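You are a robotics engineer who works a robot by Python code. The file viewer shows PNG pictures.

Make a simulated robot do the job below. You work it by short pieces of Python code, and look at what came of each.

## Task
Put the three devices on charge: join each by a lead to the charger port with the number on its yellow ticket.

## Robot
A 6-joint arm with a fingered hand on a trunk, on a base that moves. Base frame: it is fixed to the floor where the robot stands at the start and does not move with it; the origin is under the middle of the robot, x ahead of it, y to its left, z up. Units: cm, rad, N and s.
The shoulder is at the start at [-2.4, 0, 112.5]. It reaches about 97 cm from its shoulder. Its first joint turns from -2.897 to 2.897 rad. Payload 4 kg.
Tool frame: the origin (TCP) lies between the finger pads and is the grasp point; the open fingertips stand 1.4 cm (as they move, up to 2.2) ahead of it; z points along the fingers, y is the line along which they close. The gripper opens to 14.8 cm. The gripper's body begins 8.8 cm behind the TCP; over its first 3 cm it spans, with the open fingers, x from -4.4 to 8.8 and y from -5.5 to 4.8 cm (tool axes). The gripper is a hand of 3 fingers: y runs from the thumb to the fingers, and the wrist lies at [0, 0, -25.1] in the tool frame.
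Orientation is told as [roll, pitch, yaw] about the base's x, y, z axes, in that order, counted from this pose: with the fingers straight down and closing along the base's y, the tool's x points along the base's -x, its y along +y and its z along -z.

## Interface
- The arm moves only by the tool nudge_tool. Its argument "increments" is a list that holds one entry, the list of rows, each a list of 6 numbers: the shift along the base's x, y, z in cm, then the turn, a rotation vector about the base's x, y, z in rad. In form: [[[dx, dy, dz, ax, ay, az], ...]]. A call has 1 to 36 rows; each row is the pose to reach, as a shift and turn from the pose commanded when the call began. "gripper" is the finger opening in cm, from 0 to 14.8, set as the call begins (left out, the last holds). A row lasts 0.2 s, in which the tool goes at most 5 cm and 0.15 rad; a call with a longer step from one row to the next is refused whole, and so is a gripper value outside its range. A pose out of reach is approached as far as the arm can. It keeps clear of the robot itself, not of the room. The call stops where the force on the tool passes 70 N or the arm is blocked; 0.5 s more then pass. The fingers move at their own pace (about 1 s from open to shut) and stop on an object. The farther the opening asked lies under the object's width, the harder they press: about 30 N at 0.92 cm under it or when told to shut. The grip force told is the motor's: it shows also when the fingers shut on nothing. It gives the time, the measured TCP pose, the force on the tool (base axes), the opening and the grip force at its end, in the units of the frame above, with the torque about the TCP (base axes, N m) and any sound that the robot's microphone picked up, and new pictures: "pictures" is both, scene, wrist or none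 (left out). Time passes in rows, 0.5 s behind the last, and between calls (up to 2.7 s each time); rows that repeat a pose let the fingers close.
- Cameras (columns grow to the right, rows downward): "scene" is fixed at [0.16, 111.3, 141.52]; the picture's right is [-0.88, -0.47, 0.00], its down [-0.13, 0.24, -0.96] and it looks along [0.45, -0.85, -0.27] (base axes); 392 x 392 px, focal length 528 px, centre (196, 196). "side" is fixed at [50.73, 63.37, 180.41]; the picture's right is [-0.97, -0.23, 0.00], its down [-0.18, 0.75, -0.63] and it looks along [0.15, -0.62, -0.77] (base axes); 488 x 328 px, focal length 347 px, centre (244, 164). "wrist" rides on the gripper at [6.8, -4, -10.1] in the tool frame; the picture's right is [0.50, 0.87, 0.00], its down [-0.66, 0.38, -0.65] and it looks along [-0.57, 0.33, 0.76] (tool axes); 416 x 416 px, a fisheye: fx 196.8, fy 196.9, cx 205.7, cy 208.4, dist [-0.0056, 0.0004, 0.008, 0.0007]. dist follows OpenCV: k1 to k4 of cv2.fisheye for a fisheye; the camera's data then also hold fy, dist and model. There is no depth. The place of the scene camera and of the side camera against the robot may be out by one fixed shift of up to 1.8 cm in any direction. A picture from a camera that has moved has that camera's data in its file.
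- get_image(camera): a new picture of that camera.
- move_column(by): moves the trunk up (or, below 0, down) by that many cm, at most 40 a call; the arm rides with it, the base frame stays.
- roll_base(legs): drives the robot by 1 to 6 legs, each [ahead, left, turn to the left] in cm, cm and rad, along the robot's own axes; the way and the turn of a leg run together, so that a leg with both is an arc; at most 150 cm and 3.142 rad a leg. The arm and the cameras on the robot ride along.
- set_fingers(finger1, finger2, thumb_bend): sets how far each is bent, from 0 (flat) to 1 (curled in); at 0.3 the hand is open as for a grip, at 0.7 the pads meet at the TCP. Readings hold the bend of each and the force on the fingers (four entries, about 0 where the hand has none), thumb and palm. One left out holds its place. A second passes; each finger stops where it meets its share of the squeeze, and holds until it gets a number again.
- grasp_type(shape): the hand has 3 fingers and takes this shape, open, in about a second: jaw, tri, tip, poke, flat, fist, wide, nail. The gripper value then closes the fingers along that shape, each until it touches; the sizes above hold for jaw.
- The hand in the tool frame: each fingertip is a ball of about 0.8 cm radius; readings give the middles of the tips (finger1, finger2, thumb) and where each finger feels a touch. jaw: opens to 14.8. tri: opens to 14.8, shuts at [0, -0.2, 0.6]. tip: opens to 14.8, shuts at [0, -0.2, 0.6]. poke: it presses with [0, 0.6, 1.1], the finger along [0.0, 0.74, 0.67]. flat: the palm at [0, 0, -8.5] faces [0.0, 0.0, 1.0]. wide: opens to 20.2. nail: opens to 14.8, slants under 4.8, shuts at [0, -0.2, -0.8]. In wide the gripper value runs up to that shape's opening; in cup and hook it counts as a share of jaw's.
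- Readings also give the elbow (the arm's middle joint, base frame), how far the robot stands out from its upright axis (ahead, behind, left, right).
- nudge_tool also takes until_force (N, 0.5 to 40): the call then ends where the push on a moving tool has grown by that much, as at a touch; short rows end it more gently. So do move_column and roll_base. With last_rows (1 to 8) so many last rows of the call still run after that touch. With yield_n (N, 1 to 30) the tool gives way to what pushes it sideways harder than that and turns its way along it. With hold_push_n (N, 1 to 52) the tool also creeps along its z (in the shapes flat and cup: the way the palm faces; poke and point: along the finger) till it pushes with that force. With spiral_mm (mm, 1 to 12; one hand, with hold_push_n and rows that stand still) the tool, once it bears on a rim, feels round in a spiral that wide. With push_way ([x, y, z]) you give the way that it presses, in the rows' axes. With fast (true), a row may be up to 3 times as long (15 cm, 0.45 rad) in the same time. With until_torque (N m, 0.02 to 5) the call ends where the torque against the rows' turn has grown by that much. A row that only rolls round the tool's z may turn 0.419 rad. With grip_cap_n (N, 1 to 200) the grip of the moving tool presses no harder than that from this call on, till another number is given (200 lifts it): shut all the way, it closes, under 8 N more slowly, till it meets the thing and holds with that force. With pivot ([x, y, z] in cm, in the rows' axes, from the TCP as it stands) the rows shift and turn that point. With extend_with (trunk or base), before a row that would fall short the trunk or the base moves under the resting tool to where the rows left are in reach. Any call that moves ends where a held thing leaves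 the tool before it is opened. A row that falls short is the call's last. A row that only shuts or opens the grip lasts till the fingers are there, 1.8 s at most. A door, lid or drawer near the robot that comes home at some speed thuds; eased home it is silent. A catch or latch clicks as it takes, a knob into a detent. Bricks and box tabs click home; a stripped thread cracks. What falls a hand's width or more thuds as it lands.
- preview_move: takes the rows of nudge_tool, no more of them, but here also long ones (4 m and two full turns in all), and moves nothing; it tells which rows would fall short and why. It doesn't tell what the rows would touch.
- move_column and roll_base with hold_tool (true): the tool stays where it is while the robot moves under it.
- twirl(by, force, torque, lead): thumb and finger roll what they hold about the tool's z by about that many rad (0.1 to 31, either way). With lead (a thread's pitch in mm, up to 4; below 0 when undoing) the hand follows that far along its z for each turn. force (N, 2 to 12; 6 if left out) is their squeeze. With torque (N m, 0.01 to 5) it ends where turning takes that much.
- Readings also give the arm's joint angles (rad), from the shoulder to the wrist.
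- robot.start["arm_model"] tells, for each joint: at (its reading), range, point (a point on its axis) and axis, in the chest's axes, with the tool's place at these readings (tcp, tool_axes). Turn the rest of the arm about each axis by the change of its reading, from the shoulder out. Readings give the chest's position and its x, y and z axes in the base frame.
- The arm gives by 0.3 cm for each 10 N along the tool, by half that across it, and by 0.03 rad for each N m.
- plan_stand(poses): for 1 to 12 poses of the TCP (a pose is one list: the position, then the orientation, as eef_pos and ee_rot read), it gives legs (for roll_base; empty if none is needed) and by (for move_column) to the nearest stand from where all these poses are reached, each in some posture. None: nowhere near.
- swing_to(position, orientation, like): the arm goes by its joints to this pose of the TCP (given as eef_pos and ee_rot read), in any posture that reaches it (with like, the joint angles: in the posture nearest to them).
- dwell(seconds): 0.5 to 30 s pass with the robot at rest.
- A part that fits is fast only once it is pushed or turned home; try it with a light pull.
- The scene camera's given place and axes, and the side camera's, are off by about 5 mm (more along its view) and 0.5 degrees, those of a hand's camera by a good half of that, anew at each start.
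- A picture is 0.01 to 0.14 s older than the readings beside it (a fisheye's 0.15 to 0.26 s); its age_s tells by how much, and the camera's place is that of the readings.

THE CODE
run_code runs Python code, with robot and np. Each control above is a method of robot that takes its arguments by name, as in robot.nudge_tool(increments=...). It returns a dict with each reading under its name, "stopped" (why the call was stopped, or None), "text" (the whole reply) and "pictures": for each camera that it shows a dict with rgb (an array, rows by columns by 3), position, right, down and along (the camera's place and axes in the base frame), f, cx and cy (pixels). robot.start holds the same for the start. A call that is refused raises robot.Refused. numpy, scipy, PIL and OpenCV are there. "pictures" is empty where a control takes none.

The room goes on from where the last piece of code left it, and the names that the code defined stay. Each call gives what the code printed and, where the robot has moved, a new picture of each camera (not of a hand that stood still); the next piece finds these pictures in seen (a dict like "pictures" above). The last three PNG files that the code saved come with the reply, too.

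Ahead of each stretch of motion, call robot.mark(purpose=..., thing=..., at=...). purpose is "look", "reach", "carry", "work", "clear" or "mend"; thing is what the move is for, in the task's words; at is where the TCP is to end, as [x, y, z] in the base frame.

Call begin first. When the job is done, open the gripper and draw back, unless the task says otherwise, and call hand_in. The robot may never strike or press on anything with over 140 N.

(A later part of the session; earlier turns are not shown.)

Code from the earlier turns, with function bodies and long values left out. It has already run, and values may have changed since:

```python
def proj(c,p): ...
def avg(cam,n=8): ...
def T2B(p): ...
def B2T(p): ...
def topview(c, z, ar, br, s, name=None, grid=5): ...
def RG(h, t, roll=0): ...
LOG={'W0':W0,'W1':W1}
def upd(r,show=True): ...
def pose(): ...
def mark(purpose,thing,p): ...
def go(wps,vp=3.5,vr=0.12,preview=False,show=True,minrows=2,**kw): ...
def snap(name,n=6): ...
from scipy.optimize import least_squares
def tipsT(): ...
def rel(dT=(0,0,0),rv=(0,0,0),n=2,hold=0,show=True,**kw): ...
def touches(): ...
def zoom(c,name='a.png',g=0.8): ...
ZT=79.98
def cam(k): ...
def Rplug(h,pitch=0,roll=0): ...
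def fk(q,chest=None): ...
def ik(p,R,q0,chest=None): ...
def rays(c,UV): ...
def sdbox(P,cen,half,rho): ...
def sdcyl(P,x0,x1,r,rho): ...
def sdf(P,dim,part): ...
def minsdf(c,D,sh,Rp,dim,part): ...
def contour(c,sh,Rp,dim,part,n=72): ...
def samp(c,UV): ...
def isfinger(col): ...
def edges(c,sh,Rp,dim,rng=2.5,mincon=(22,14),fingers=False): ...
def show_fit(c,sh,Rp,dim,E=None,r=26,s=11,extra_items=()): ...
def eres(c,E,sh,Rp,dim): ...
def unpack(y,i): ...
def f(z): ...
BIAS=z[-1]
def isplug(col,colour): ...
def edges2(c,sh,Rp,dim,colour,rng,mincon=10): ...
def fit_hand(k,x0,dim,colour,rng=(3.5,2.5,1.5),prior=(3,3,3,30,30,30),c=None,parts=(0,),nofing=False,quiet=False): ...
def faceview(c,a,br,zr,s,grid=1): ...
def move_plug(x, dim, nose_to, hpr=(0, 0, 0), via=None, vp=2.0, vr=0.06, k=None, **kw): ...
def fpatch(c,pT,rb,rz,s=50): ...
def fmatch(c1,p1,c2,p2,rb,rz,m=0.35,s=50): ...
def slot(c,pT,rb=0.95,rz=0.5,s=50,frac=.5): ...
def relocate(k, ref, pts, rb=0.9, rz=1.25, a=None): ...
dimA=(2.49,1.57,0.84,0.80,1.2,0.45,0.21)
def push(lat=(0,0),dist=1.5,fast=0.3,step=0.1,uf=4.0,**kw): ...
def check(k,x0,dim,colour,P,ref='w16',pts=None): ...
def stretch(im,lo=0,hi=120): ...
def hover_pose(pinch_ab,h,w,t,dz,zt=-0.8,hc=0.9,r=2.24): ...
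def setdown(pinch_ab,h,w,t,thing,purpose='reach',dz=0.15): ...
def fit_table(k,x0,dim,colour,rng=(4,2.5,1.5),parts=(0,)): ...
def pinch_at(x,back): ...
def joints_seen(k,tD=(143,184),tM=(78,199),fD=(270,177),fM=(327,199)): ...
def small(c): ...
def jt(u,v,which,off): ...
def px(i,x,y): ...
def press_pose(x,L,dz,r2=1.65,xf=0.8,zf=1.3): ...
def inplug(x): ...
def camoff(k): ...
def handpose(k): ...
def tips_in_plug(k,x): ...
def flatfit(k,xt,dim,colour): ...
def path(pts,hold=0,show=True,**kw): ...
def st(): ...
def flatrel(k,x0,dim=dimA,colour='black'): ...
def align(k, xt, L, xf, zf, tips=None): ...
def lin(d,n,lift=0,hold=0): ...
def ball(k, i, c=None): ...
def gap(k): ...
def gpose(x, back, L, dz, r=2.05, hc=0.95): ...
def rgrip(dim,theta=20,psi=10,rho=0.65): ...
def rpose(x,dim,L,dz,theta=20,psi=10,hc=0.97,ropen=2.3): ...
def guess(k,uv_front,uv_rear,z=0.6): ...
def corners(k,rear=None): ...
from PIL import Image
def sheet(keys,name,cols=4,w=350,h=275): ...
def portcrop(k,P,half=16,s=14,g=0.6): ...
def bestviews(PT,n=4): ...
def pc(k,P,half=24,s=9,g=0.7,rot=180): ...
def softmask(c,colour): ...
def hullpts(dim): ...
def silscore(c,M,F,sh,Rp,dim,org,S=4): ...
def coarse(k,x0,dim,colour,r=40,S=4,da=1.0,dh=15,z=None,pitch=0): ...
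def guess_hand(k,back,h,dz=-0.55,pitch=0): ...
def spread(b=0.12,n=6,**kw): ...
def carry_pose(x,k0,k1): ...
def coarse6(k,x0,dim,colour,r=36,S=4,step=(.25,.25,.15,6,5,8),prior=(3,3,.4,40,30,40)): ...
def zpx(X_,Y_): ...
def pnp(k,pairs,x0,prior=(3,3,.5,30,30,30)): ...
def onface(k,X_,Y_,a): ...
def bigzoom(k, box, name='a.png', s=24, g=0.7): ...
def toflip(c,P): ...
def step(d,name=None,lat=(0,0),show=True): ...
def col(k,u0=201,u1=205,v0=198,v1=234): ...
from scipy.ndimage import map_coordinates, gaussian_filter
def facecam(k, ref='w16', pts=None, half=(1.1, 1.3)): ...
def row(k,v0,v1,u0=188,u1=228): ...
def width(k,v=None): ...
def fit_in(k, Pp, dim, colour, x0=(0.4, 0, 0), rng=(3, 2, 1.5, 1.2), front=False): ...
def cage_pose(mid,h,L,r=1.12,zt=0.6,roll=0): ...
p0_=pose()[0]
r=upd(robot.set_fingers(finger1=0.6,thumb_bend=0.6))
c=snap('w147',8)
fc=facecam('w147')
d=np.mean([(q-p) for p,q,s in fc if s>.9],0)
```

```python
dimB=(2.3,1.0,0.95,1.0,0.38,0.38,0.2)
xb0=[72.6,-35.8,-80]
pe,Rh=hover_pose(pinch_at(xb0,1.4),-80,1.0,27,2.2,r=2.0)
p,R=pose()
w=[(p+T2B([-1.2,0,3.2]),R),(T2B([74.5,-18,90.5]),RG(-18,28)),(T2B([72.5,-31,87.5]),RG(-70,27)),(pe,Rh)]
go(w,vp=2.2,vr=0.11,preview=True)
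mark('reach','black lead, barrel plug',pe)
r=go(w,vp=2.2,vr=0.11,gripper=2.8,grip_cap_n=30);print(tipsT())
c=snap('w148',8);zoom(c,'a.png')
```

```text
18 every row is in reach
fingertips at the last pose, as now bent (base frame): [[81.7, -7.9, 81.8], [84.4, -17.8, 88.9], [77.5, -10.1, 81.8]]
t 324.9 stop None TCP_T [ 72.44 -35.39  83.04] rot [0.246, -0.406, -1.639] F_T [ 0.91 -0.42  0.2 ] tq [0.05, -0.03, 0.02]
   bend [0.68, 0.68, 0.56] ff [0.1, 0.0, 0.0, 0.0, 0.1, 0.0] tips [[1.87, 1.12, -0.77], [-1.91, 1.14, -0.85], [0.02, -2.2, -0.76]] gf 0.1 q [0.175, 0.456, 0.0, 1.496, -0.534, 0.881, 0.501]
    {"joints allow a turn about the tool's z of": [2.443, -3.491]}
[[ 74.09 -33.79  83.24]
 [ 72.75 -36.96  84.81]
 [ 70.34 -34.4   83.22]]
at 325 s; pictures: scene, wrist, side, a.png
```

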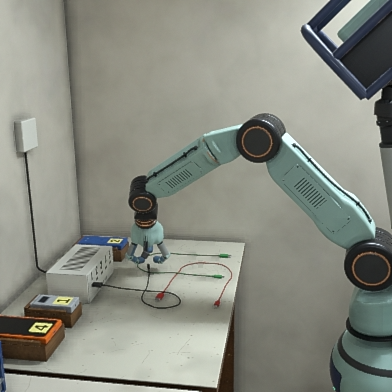

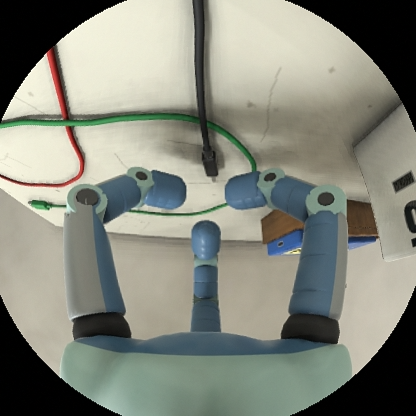

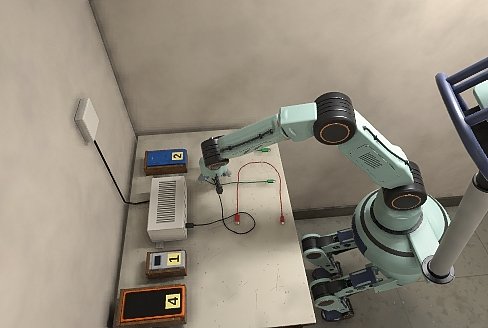

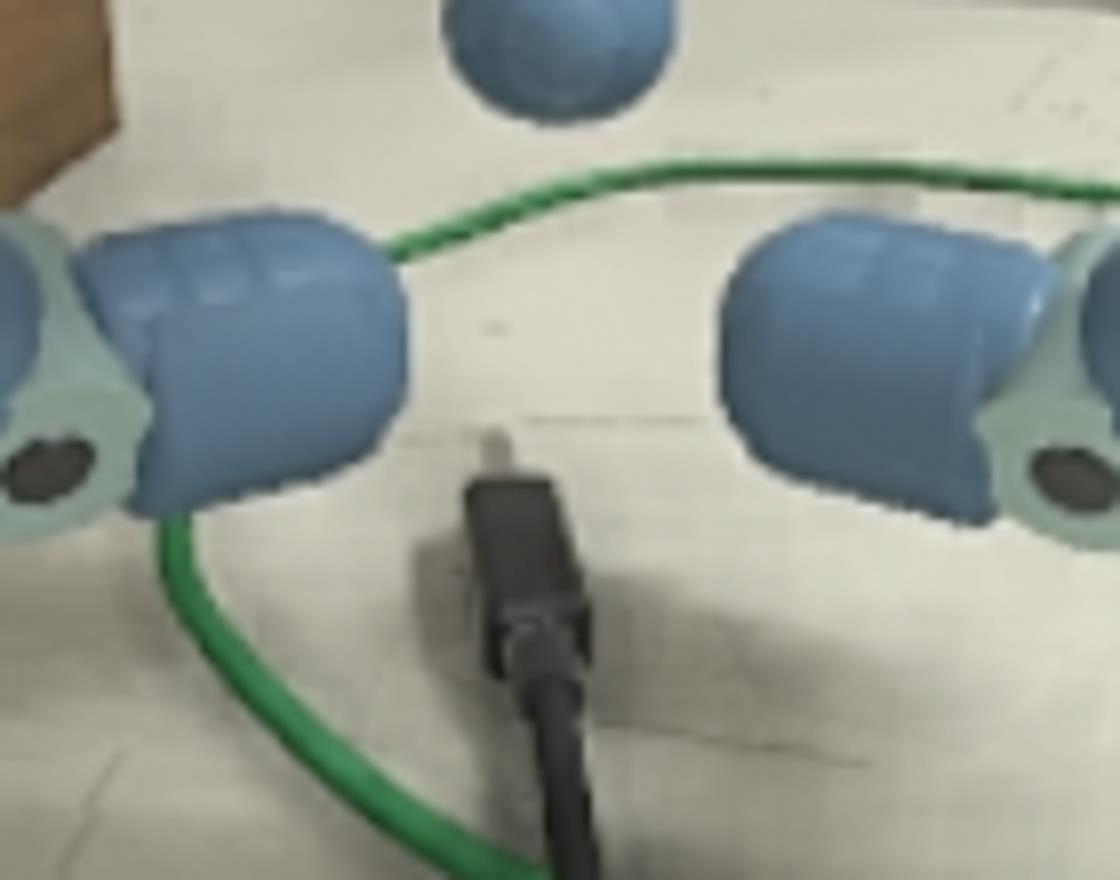

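```python
def fit_dims(ks,x0s,dim0,colour,groups,rng=(2.5,1.8,1.3)):
    dim=list(dim0);X_=np.array(x0s,float)
    for rg in rng:
        Es=[]
        for k,g in zip(ks,groups):
            c=cam(k);x=X_[g];sh,Rp=T2B([x[0],x[1],ZT+dim[2]/2]),Rplug(x[2])
            E=edges2(c,sh,Rp,dim,colour,rg);E=E[E[:,0]==0];Es.append((c,E,g))
        def f(v):
            d=list(v[:3])+list(dim[3:]);XX=v[3:].reshape(-1,3)
            return np.concatenate([(eres(c,E,T2B([XX[g][0],XX[g][1],ZT+d[2]/2]),Rplug(XX[g][2]),d)-BIAS)/.4 for c,E,g in Es]+[[(d[2]-dim0[2])/.1]])
        s=least_squares(f,np.r_[dim[:3],X_.ravel()],loss='soft_l1',x_scale=[.1]*3+[.1,.1,2]*len(X_),max_nfev=20)
        dim[:3]=s.x[:3];X_=s.x[3:].reshape(-1,3)
    print(np.round(dim,2),X_,[len(e[1]) for e in Es],np.sqrt(np.mean(s.fun**2)))
    ims=[show_fit(c,T2B([X_[g][0],X_[g][1],ZT+dim[2]/2]),Rplug(X_[g][2]),dim,E,r=30,s=8) for c,E,g in Es]
    W=Image.new('RGB',(480*len(ims),480))
    for i,im in enumerate(ims):W.paste(im,(480*i,0))
    return tuple(dim),X_,W
dimB=(2.0,0.9,0.84,1.0,0.36,0.36,0.2)
xa=coarse('w148',[73.0,-35.6,-77],dimB,'black',da=0.8,dh=6)
xo=coarse('w9',[71.5,-35,-85],dimB,'black',da=1.2,dh=10)
dimB,XB,W=fit_dims(['w148','w9','w10'],[xa,xo],dimB,'black',[0,1,1]);W.save('a.png')
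```

```text
coarse [ 72.79 -35.46 -74.54] 157.74026489257812
coarse [ 72.3  -35.95 -87.37] 86.79674530029297
[2.25 0.82 0.83 1.   0.36 0.36 0.2 ] [[ 72.94 -35.94 -71.19]
 [ 72.16 -36.17 -91.07]] [62, 62, 64] 0.9704684523963376
at 325 s; pictures: a.png
```

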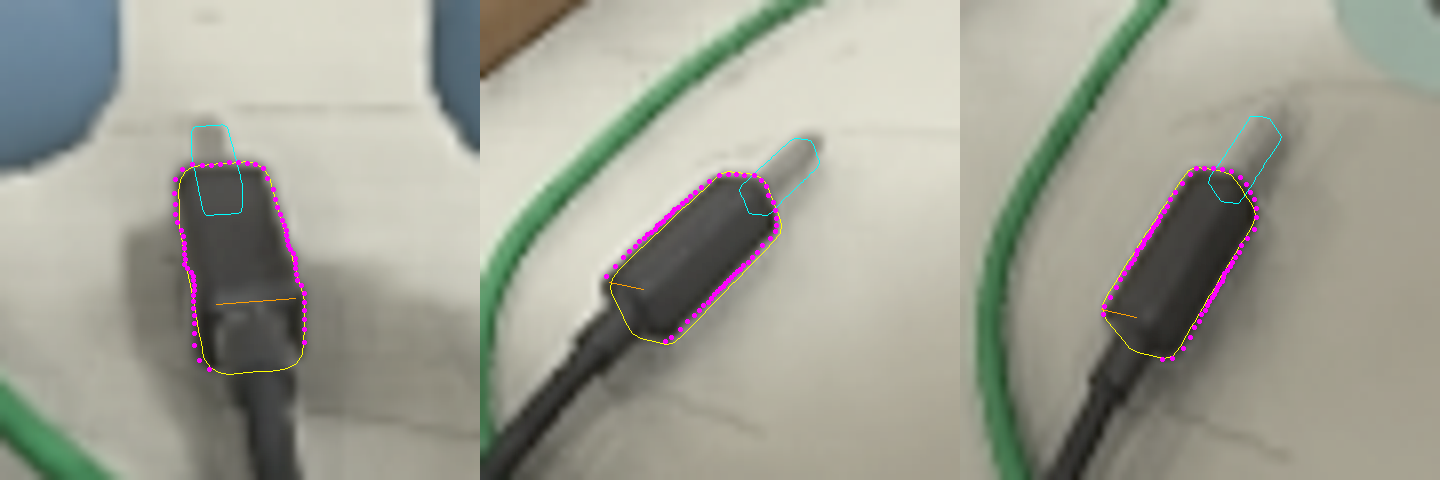

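```python
dimB=(2.2,0.86,0.85,1.15,0.35,0.35,0.2)
xb=[72.92,-35.9,-72]
def setdown2(x,back,w,L,thing,g,r_,dh=0,dz=0.2):
    pe,Rh=hover_pose(pinch_at(x,back),x[2]+dh,w,L,dz,r=r_);mark('reach',thing,pe-[0,0,dz])
    p,R=pose()
    r=go([((pe+[0,0,max(0.7,(p[2]-pe[2])*.45)]),Rh),(pe,Rh)],vp=0.6,vr=0.07,gripper=g,show=False)
    return r
r=setdown2(xb,1.4,0.7,27,'black lead, barrel plug',2.1,1.8,dh=4)
print(r['fingertips'],tipsT(),touches())
c=snap('w149',6);zoom(c,'a.png')
xb,im=fit_table('w149',xb,dimB,'black',rng=(3,2,1.3));im.save('b.png');print(tips_in_plug('w149',[xb[0],xb[1],ZT,xb[2],0,0]))
```

```text
[[1.6, 0.88, -0.83], [-1.57, 0.86, -0.77], [0.08, -1.76, -0.81]] [[ 73.95 -33.77  81.04]
 [ 73.39 -36.66  82.23]
 [ 71.13 -34.92  81.02]] []
w149 shoulder,heading [ 72.95 -35.64 -73.12] rms 0.91 60
[[-1.49  1.52  1.05]
 [ 1.11  0.15  2.25]
 [-1.21 -1.51  1.03]]
at 327 s; pictures: scene, wrist, side, a.png, b.png
```

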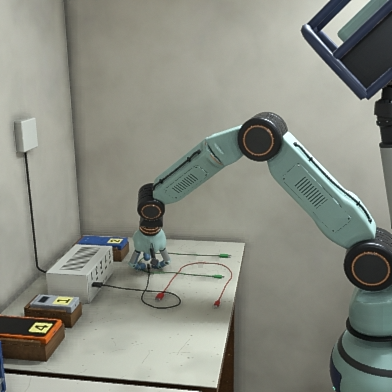

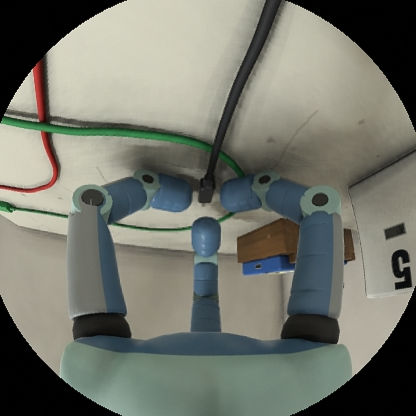

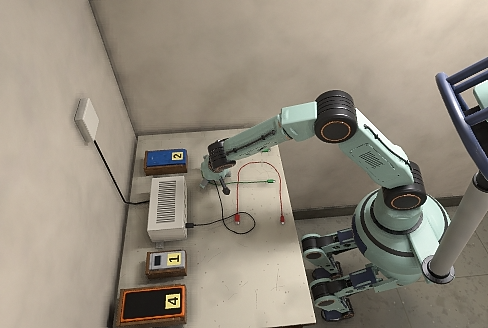

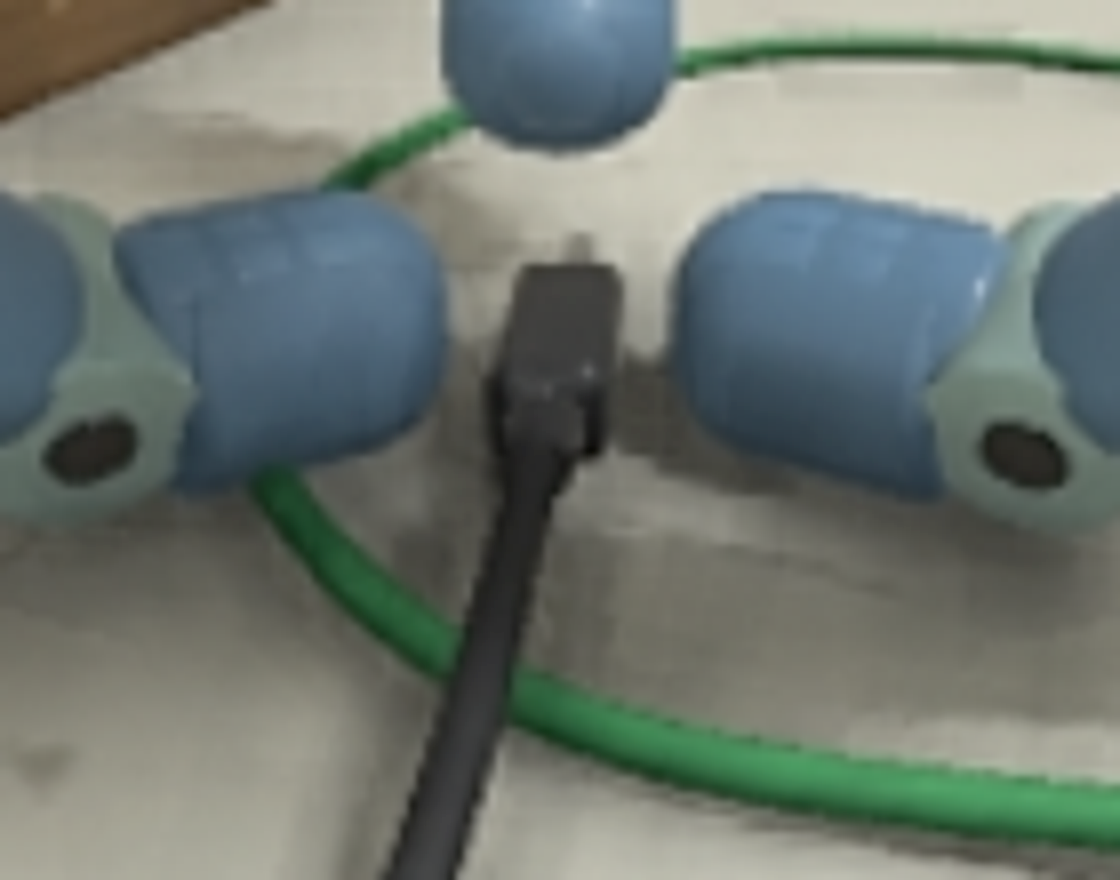

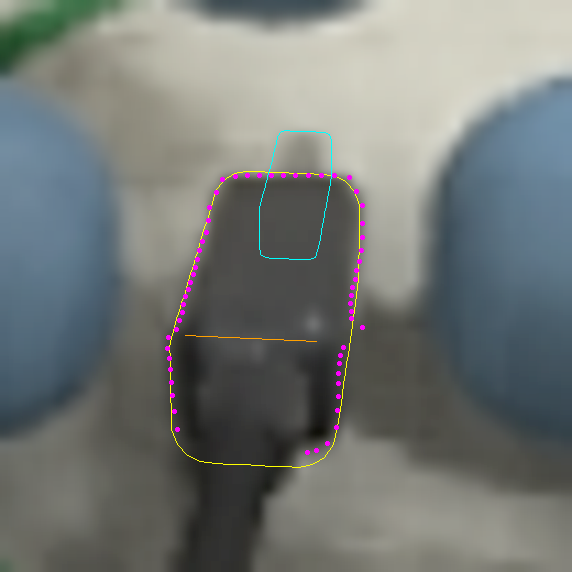

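```python
hb=np.radians(-72)
r=path([[-0.2*np.cos(hb),-0.2*np.sin(hb),-0.05]],hold=3,hold_push_n=3,push_way=[0,0,-1]);print(tipsT(),touches())
r=rel(n=7,gripper=0.4,grip_cap_n=8,hold_push_n=3,push_way=[0,0,-1]);st();print(tipsT(),touches())
c=snap('w150',4);zoom(c,'a.png')
```

```text
t 327.7 stop None TCP_T [ 72.94 -35.48  80.57] rot [0.253, -0.403, -1.429] F_T [-0.45 -1.01  3.8 ] tq [0.05, 0.05, -0.06]
   bend [0.7, 0.7, 0.58] ff [0.0, 0.1, 0.1, 0.0, 1.5, 0.0] tips [[1.49, 0.87, -0.86], [-1.57, 0.86, -0.77], [0.08, -1.76, -0.81]] gf 0.0 q [0.192, 0.447, 0.0, 1.593, -0.562, 0.698, 0.354]
    {'mean force': [0.56, -0.94, 2.08], 'touch': [None, None, [0.52, -2.03, -0.11]], "joints allow a turn about the tool's z of": [2.618, -3.316]}
[[ 73.9  -33.85  80.95]
 [ 73.37 -36.65  82.07]
 [ 71.11 -34.92  80.85]] [None, None, [71.05, -34.79, 80.0]]
t 330.6 stop None TCP_T [ 72.8  -35.34  80.52] rot [0.253, -0.405, -1.429] F_T [-1.12  1.34  4.2 ] tq [-0.01, 0.01, -0.02]
   bend [0.72, 0.76, 0.62] ff [5.1, 2.4, 0.1, 0.1, 5.5, 0.0] tips [[0.91, 0.88, -0.85], [-0.5, 0.35, -1.15], [0.02, -1.09, -0.73]] gf 3.5 q [0.19, 0.447, 0.0, 1.595, -0.565, 0.696, 0.36]
    {'mean force': [-0.17, 0.25, 3.21], 'touch': [[0.74, 0.28, -0.39], [0.17, 0.42, -0.5], [0.38, -0.57, -0.22]], "joints allow a turn about the tool's z of": [2.618, -3.316]}
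   dist 2.17 r [1.27 0.61 1.09] n0 [-0.17 -0.6   0.46] n2 [0.36 0.52 0.51]
[[ 73.67 -34.23  81.12]
 [ 72.86 -35.33  81.82]
 [ 71.62 -34.92  80.91]] [[73.14, -34.53, 80.64], [73.15, -35.01, 80.99], [72.28, -34.85, 80.43]]
at 331 s; pictures: scene, wrist, side, a.png
```

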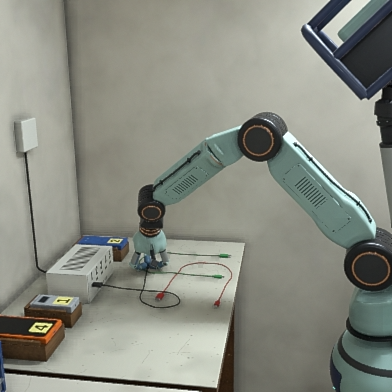

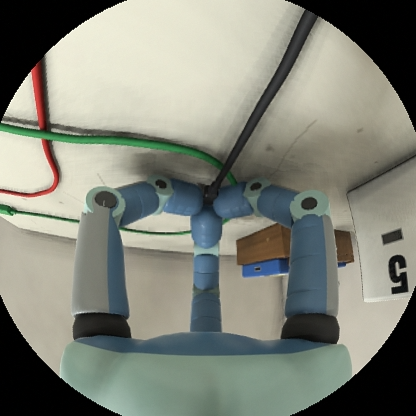

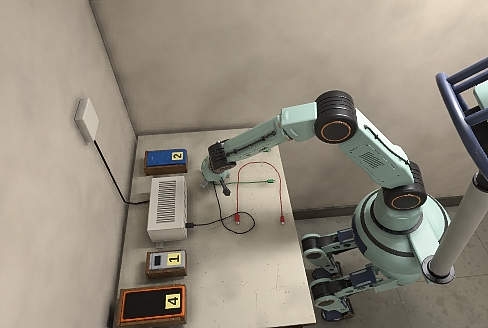

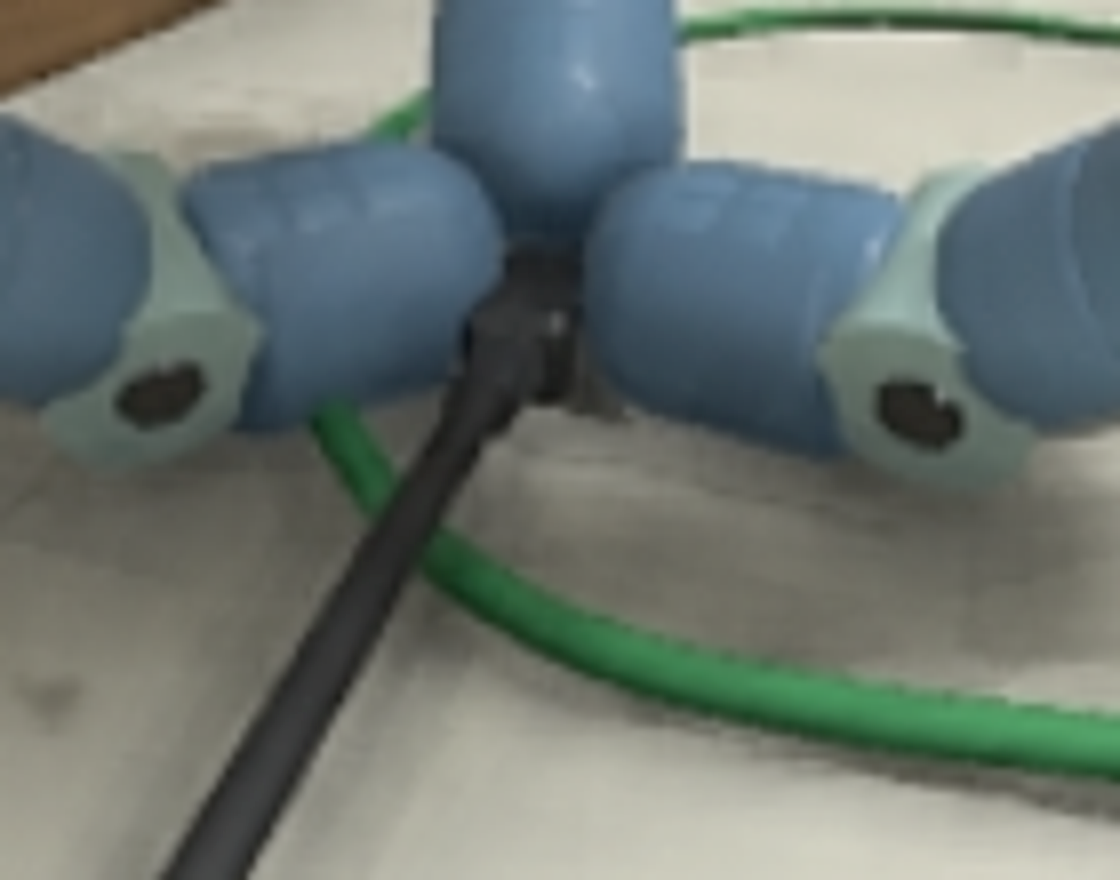

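```python
r=upd(robot.set_fingers(finger2=0.3));st()
c=snap('w151',4);zoom(c,'a.png')
p,R=pose();mark('carry','black lead, barrel plug',p+[0,0,1.5])
if r['finger forces'][0]>2.5:
    r=path([[0,0,0.3],[0,0,0.9],[0,0,1.5]]);st()
    c=snap('w152',6);zoom(c,'b.png')
```

```text
t 331.8 stop None TCP_T [ 72.8  -35.34  80.52] rot [0.253, -0.405, -1.429] F_T [0.29 0.22 3.3 ] tq [0.04, 0.03, -0.01]
   bend [0.72, 0.67, 0.62] ff [5.1, 0.1, 0.1, 0.0, 6.0, 0.0] tips [[0.91, 0.88, -0.85], [-1.7, 1.03, -0.35], [0.03, -1.13, -0.73]] gf 5.7 q [0.19, 0.447, 0.0, 1.595, -0.565, 0.696, 0.358]
    {'mean force': [-0.31, 0.26, 3.43], 'touch': [[0.65, 0.27, -0.42], None, [0.3, -0.66, -0.26]]}
   dist 2.20 r [1.27 1.99 1.13] n0 [-0.26 -0.61  0.43] n2 [0.27 0.47 0.47]
t 332.9 stop None TCP_T [ 72.83 -35.21  81.79] rot [0.253, -0.405, -1.429] F_T [ 0.    0.32 -0.2 ] tq [-0.03, 0.0, 0.02]
   bend [0.72, 0.64, 0.62] ff [3.8, 0.0, 0.1, 0.1, 3.7, 0.0] tips [[0.99, 0.86, -0.77], [-2.09, 1.25, -0.18], [-0.03, -1.21, -0.68]] gf 4.3 q [0.19, 0.428, 0.0, 1.587, -0.548, 0.721, 0.335]
    {'touch': [[0.83, 0.22, -0.5], None, [0.31, -0.61, -0.47]], "joints allow a turn about the tool's z of": [2.618, -3.316]}
   dist 2.31 r [1.31 2.44 1.21] n0 [-0.16 -0.64  0.27] n2 [0.34 0.6  0.21]
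at 333 s; pictures: scene, wrist, side, a.png, b.png
```

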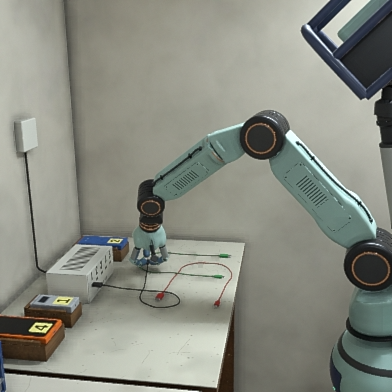

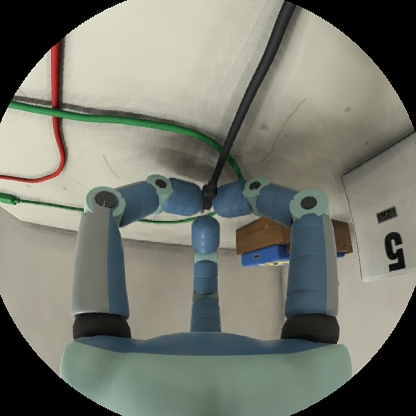

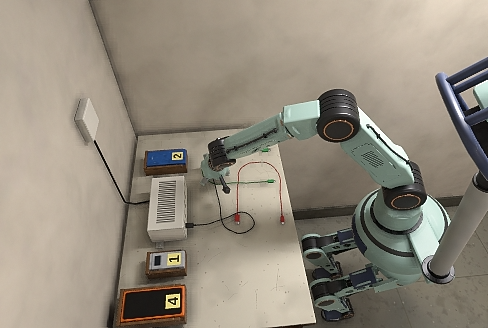

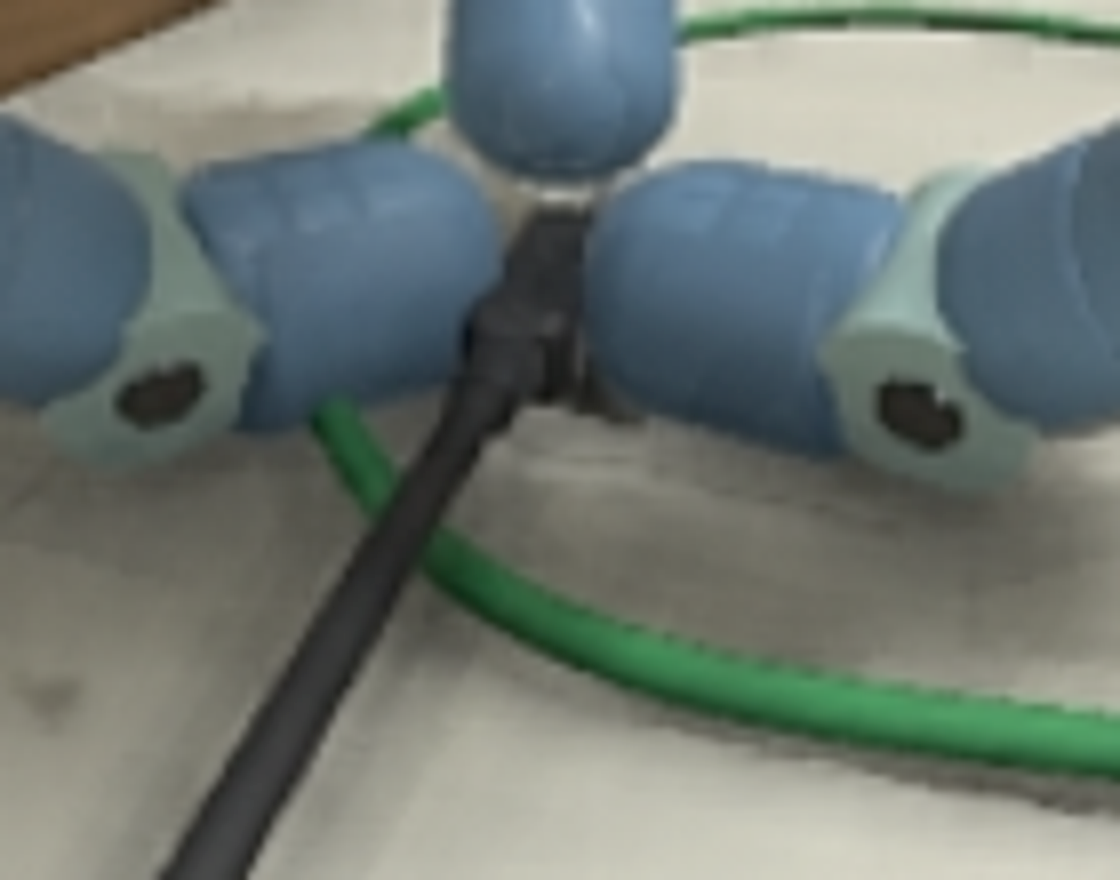

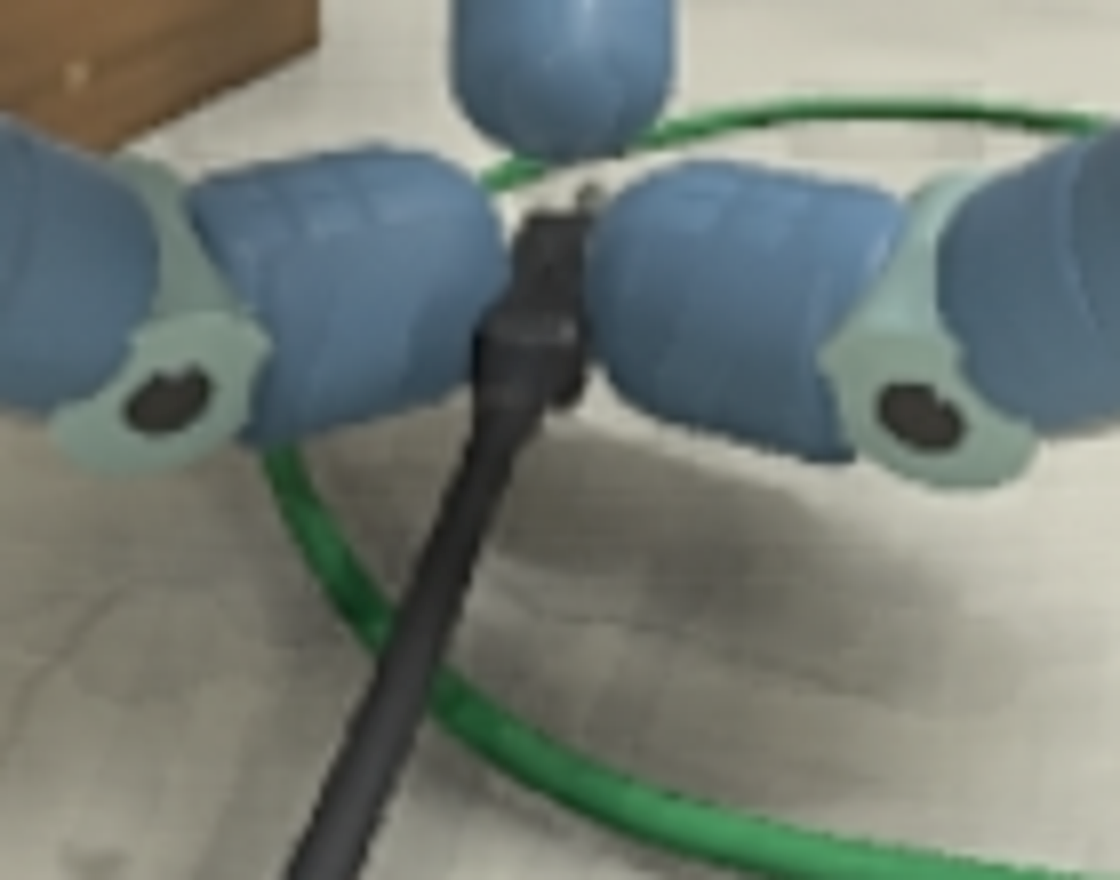

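```python
def blob(k,P,half=4.0,dark=True):
    c=cam(k);u=proj(c,T2B(np.array(P,float)));G=c['rgb'].astype(float).mean(2)
    G2=gaussian_filter(G,1.0)
    u0,v0=np.round(u).astype(int);h=int(half)+2
    W=G2[v0-h:v0+h+1,u0-h:u0+h+1];j,i=np.unravel_index(W.argmin(),W.shape);u0+=i-h;v0+=j-h
    h=int(half);W=G[v0-h:v0+h+1,u0-h:u0+h+1];bg=np.median(np.r_[W[0],W[-1],W[:,0],W[:,-1]]);w=np.clip(bg-W-0.15*(bg-W.min()),0,None)
    jj,ii=np.mgrid[-h:h+1,-h:h+1];return np.array([u0+(w*ii).sum()/w.sum(),v0+(w*jj).sum()/w.sum()]),bg-W.min()
def trian(obs):
    A=np.zeros((3,3));b=np.zeros(3);L=[]
    for k,u in obs:
        c=cam(k);d=rays(c,np.array([u]))[0];d/=np.linalg.norm(d);M=np.eye(3)-np.outer(d,d);A+=M;b+=M@c['position'];L.append((M,c['position']))
    P=np.linalg.solve(A,b);print([round(float(np.linalg.norm(M@(P-o))),2) for M,o in L]);return B2T(P)
S1=[81.8,-2,84.2];obs=[];tiles_=[]
for k in ['w20','w38','w110','w107','w96','w111','w128','w136','w143','w147','w40','w121','w92']:
    u,ctr=blob(k,S1);tiles_.append(pc(k,S1,12).resize((280,280)));print(k,u.round(1),round(ctr),(proj(cam(k),T2B(np.array(S1)))).round(1))
    obs.append((k,u))
W=Image.new('RGB',(280*5,280*3))
for i,t in enumerate(tiles_):W.paste(t,((i%5)*280,(i//5)*280))
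W.save('a.png')
```

```text
w20 [261.2 260. ] 124 [260.2 261.4]
w38 [222.8 274.5] 104 [222.  274.1]
w110 [259.9 262.7] 43 [253.9 269.4]
w107 [268.4 281. ] 22 [263.4 287.5]
w96 [226.5 274.8] 28 [224.6 281.3]
w111 [256.6 261.9] 16 [253.8 270. ]
w128 [339.2 206.7] 116 [338.4 208.4]
w136 [336.3 204.1] 24 [342.5 205.6]
w143 [329.1 205.4] 111 [327.2 206.8]
w147 [335.  200.4] 108 [333.4 202.4]
w40 [296.6 217. ] 33 [286.9 218.7]
w121 [194.6 270.4] 22 [186.7 275.6]
w92 [157.1 270.3] 49 [149.2 264. ]
at 333 s; pictures: a.png
```

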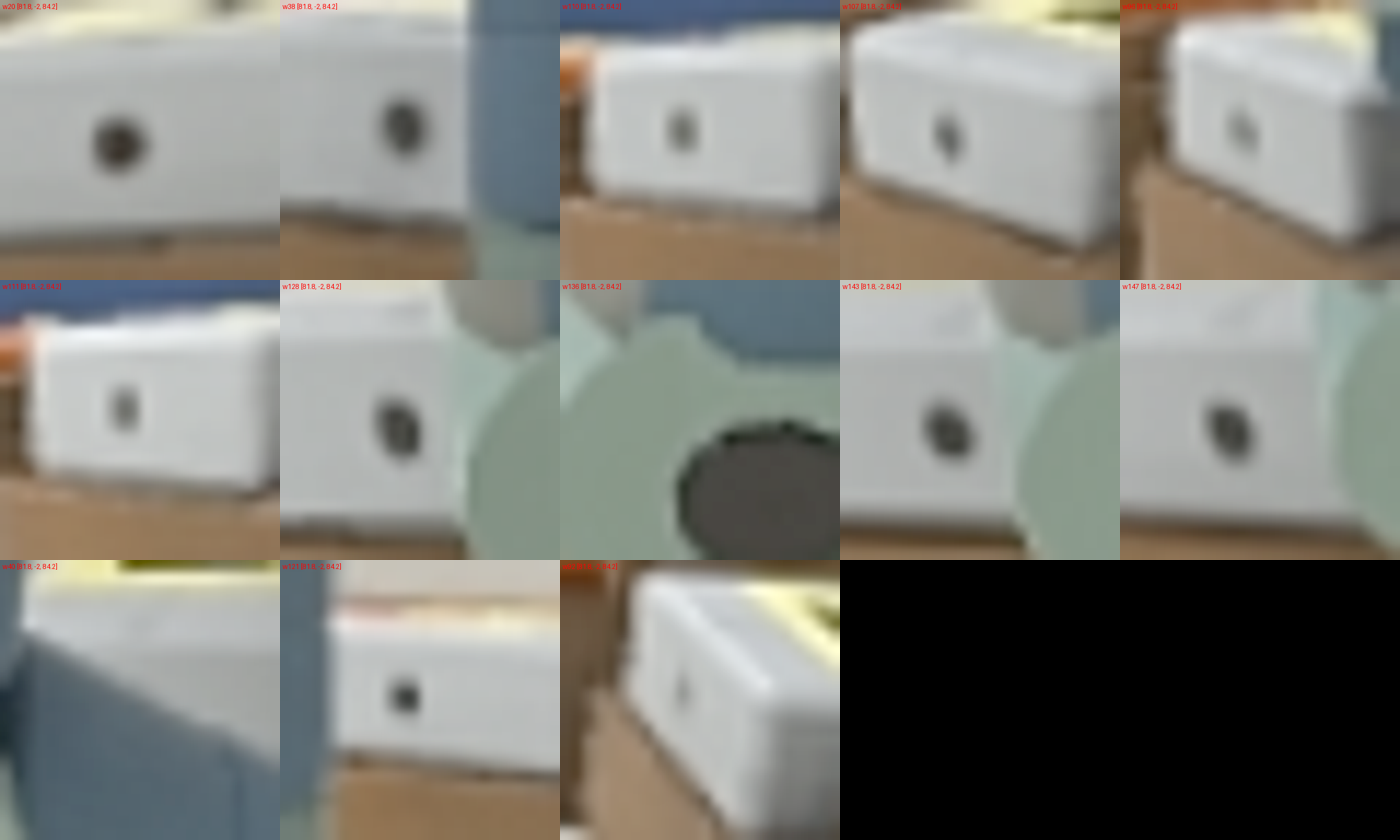

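```python
def blob2(k,P,half=3,srch=3):
    c=cam(k);u=proj(c,T2B(np.array(P,float)));G=c['rgb'].astype(float).mean(2)
    G2=gaussian_filter(G,0.8)-gaussian_filter(G,2.5)
    u0,v0=np.round(u).astype(int);h=srch
    W=G2[v0-h:v0+h+1,u0-h:u0+h+1];j,i=np.unravel_index(W.argmin(),W.shape);u0+=i-h;v0+=j-h
    h=half;W=G[v0-h:v0+h+1,u0-h:u0+h+1];bg=np.median(np.r_[W[0],W[-1],W[:,0],W[:,-1]]);w=np.clip(bg-W-0.15*(bg-W.min()),0,None)
    jj,ii=np.mgrid[-h:h+1,-h:h+1];return np.array([u0+(w*ii).sum()/w.sum(),v0+(w*jj).sum()/w.sum()])
obs=[(k,blob2(k,S1)) for k in ['w20','w38','w110','w107','w96','w111','w128','w143','w147','w121','w92']]
S1=trian(obs);print(S1)
faceview(cam('w20'),S1[0],(-6,2),(80,87),100,1).save('a.png')
topview(cam('w126'),85.0,(79,95),(-9,5),50,grid=1).save('b.png')
s=avg('side',6);topview(s,85.0,(78,98),(-50,18),18,grid=2).save('c.png')
```

```text
[0.09, 0.12, 0.06, 0.03, 0.04, 0.13, 0.07, 0.08, 0.07, 0.06, 0.16]
[81.57 -2.02 84.16]
at 333 s; pictures: a.png, b.png, c.png
```

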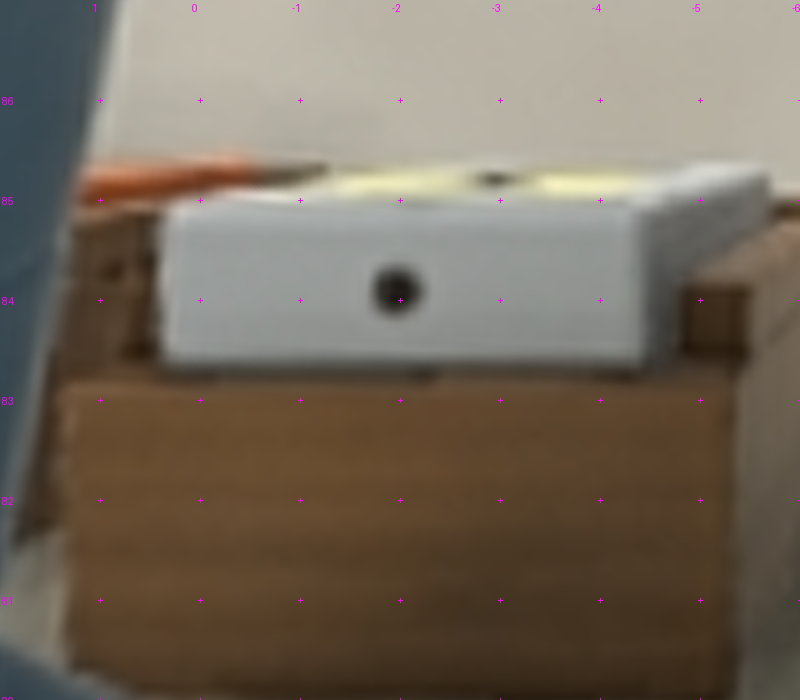

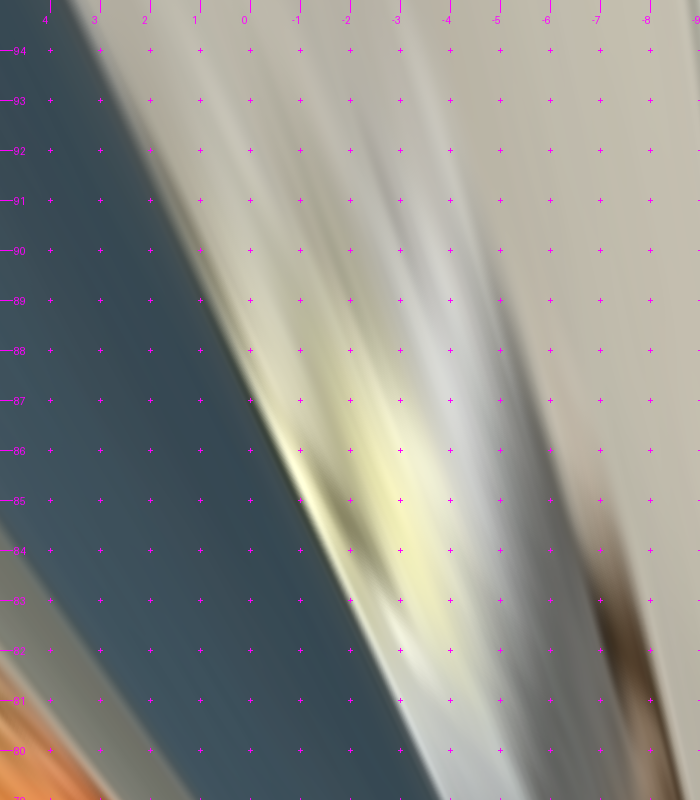

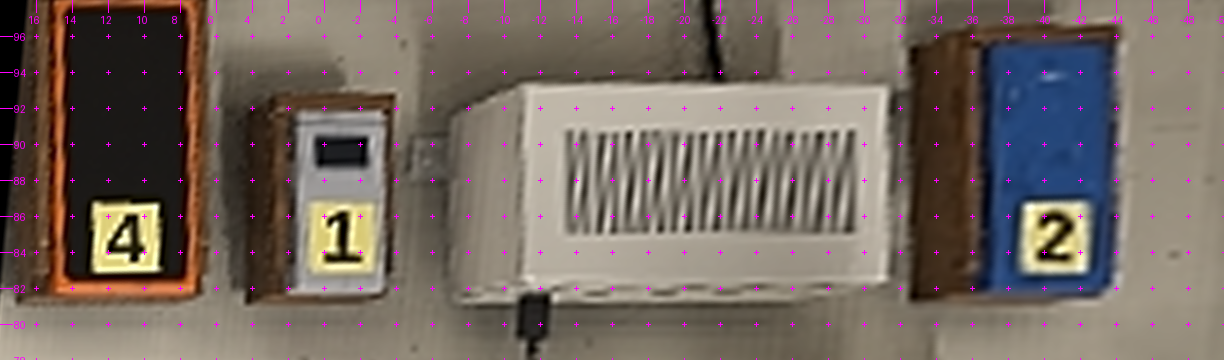

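```python
for i in range(3):
    r=upd(robot.set_fingers(finger2=0.3),False);print(r['t'],r['bend'],r['finger forces'],r['stopped'],r['fingertips']);st()
    if r['finger forces'][0]<2.5 or r['stopped'] or np.hypot(*r['fingertips'][1][:2])>5.4:break
c=snap('w153',8);bigzoom('w153',(188,192,232,240),'a.png')
x,im,nose=fit_hand('w153',guess_hand('w153',1.4,-78,dz=-0.45),dimB,'black',rng=(3,2,1.5),parts=(0,));print(tips_in_plug('w153',x));im.save('b.png')
```

```text
333.9 [0.72, 0.52, 0.63] [3.8, 0.0, 0.0, 0.0, 3.7, 0.1] None [[0.99, 0.86, -0.77], [-3.58, 2.11, 0.26], [-0.03, -1.21, -0.68]]
   dist 2.31 r [1.31 4.16 1.21] n0 [-0.21 -0.63  0.29] n2 [0.32 0.59 0.25]
334.8 [0.72, 0.46, 0.63] [3.8, 0.1, 0.0, 0.0, 3.8, 0.0] None [[0.91, 0.78, -0.81], [-4.58, 2.58, 0.48], [-0.03, -1.21, -0.68]]
   dist 2.20 r [1.2  5.26 1.21] n0 [-0.07 -0.6   0.36] n2 [0.47 0.59 0.42]
335.7 [0.72, 0.42, 0.63] [3.7, 0.0, 0.1, 0.0, 3.8, 0.0] None [[0.91, 0.78, -0.81], [-5.18, 3.02, 0.78], [-0.03, -1.21, -0.68]]
   dist 2.20 r [1.2  6.   1.21] n0 [-0.06 -0.59  0.34] n2 [0.43 0.62 0.35]
w153 shoulder [ 73.57 -37.27  81.2 ] h,pitch,roll [-76.09  11.18   2.91] sd [0.23 0.53 0.2  1.68 4.83 4.1 ] nose [ 73.84 -38.36  81.42] rms 0.5 24
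[[-2.78  0.86  1.69]
 [ 3.89  0.68  1.91]
 [-2.62 -1.34  1.56]]
at 336 s; pictures: scene, wrist, side, a.png, b.png
```

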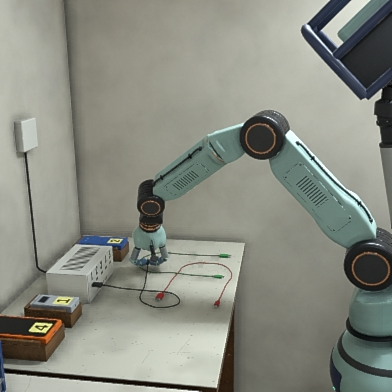

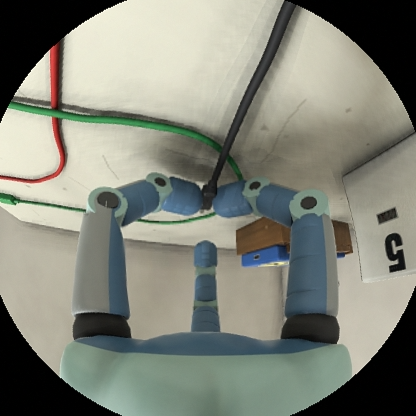

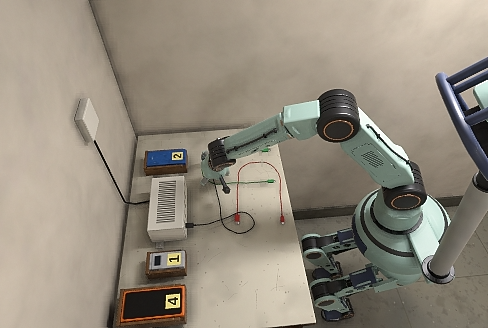

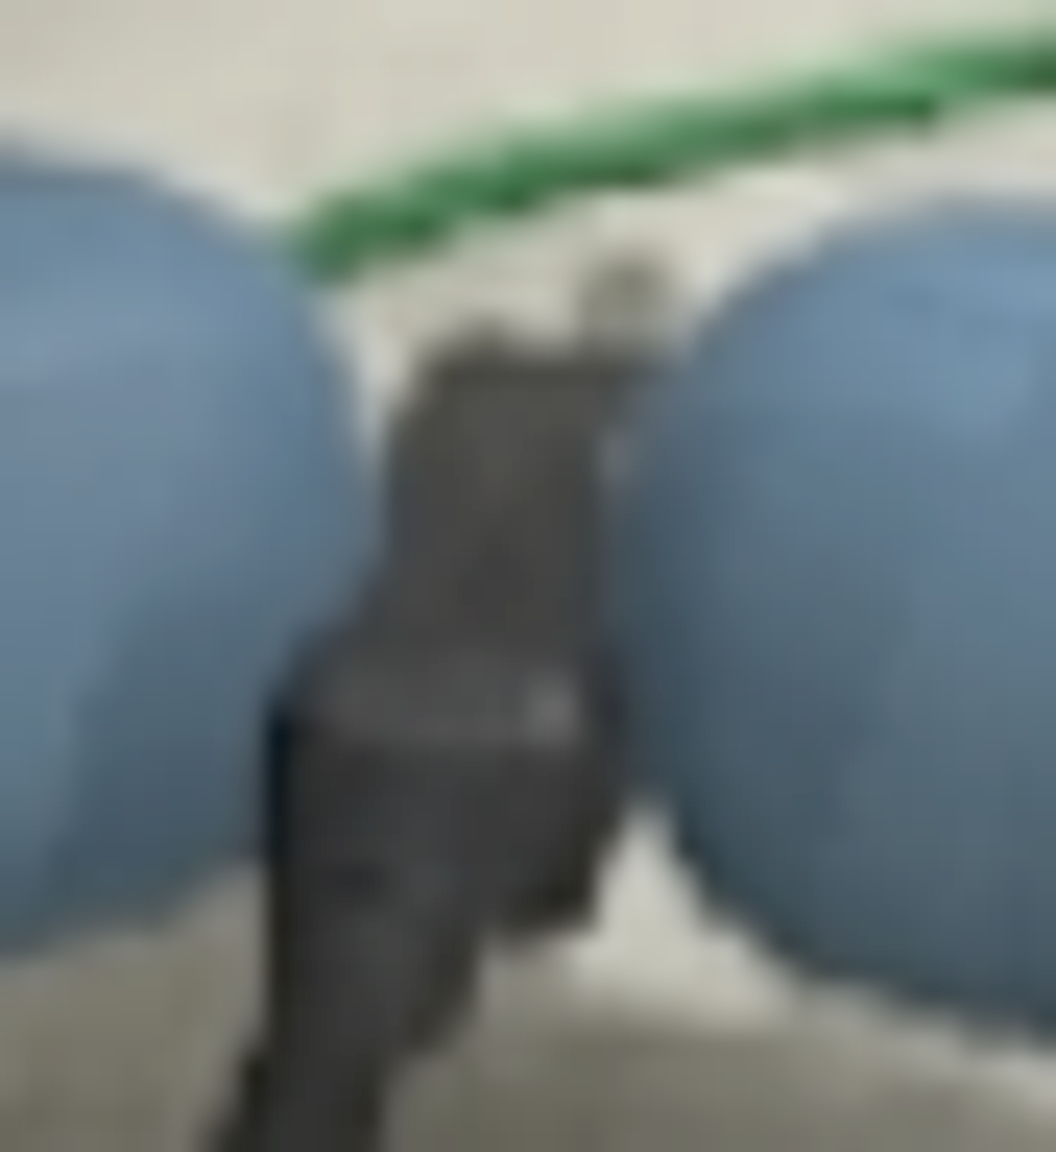

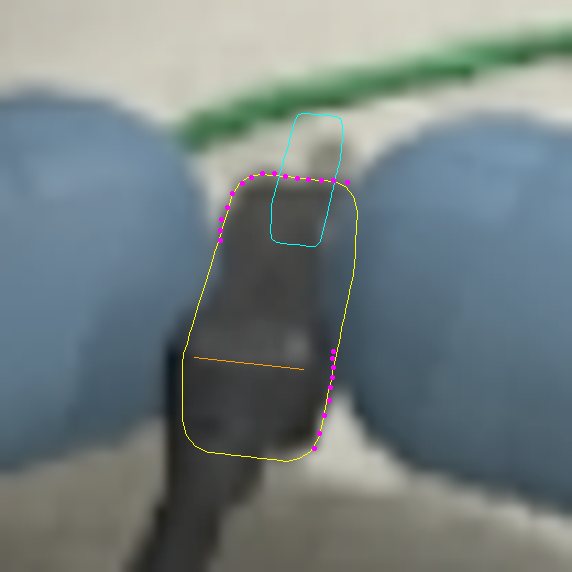

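```python
def bpx(X_,Y_,o=(188,192),s=24):return np.array([416-(o[0]+X_/s)-.5,416-(o[1]+Y_/s)-.5])
def pnp2(k,pairs,x0,nprior=(0.5,0.08),pitchprior=(0,4),rollprior=(0,4)):
    c=cam(k);Q=np.array([p[0] for p in pairs],float);U=np.array([p[1] for p in pairs]);Wt=np.array([p[2] if len(p)>2 else (1,1) for p in pairs],float)
    def f(x):
        t=tips_in_plug(k,x)[[0,2]]
        return np.r_[((proj(c,T2B(x[:3])+Q@Rplug(*x[3:6]).T)-U)*Wt/.5).ravel(),(t[:,2].mean()-nprior[0])/nprior[1],(x[4]-pitchprior[0])/pitchprior[1],(x[5]-rollprior[0])/rollprior[1]]
    s=least_squares(f,np.array(x0,float),x_scale=[.1,.1,.1,2,2,2]);print(s.x,np.round(s.fun*.5,1));print(tips_in_plug(k,s.x));return s.x
pr=[([-.06,.37,.39],bpx(415,358)),([1.1,0,.1],bpx(630,268)),([-2.14,.43,.1],bpx(268,760),(1,0)),([-2.14,-.43,.1],bpx(622,760),(1,0)),([-2.14,0,.37],bpx(440,715),(0,1)),([-2.15,-.3,-.4],bpx(560,935),(.3,1))]
x=pnp2('w153',pr,guess_hand('w153',1.4,-78,dz=-0.45))
show_fit(cam('w153'),T2B(x[:3]),Rplug(*x[3:6]),dimB).save('a.png')
```

```text
[ 72.94 -35.89  81.74 -76.38   2.58  -8.86] [-0.3  0.4  0.3 -0.1 -0.1 -0.   0.2 -0.   0.   1.  -0.4 -1.1  0.4  0.3 -1.1]
[[-1.55  0.92  0.84]
 [ 5.01  0.58  2.  ]
 [-1.34 -1.2   0.29]]
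at 336 s; pictures: a.png
```

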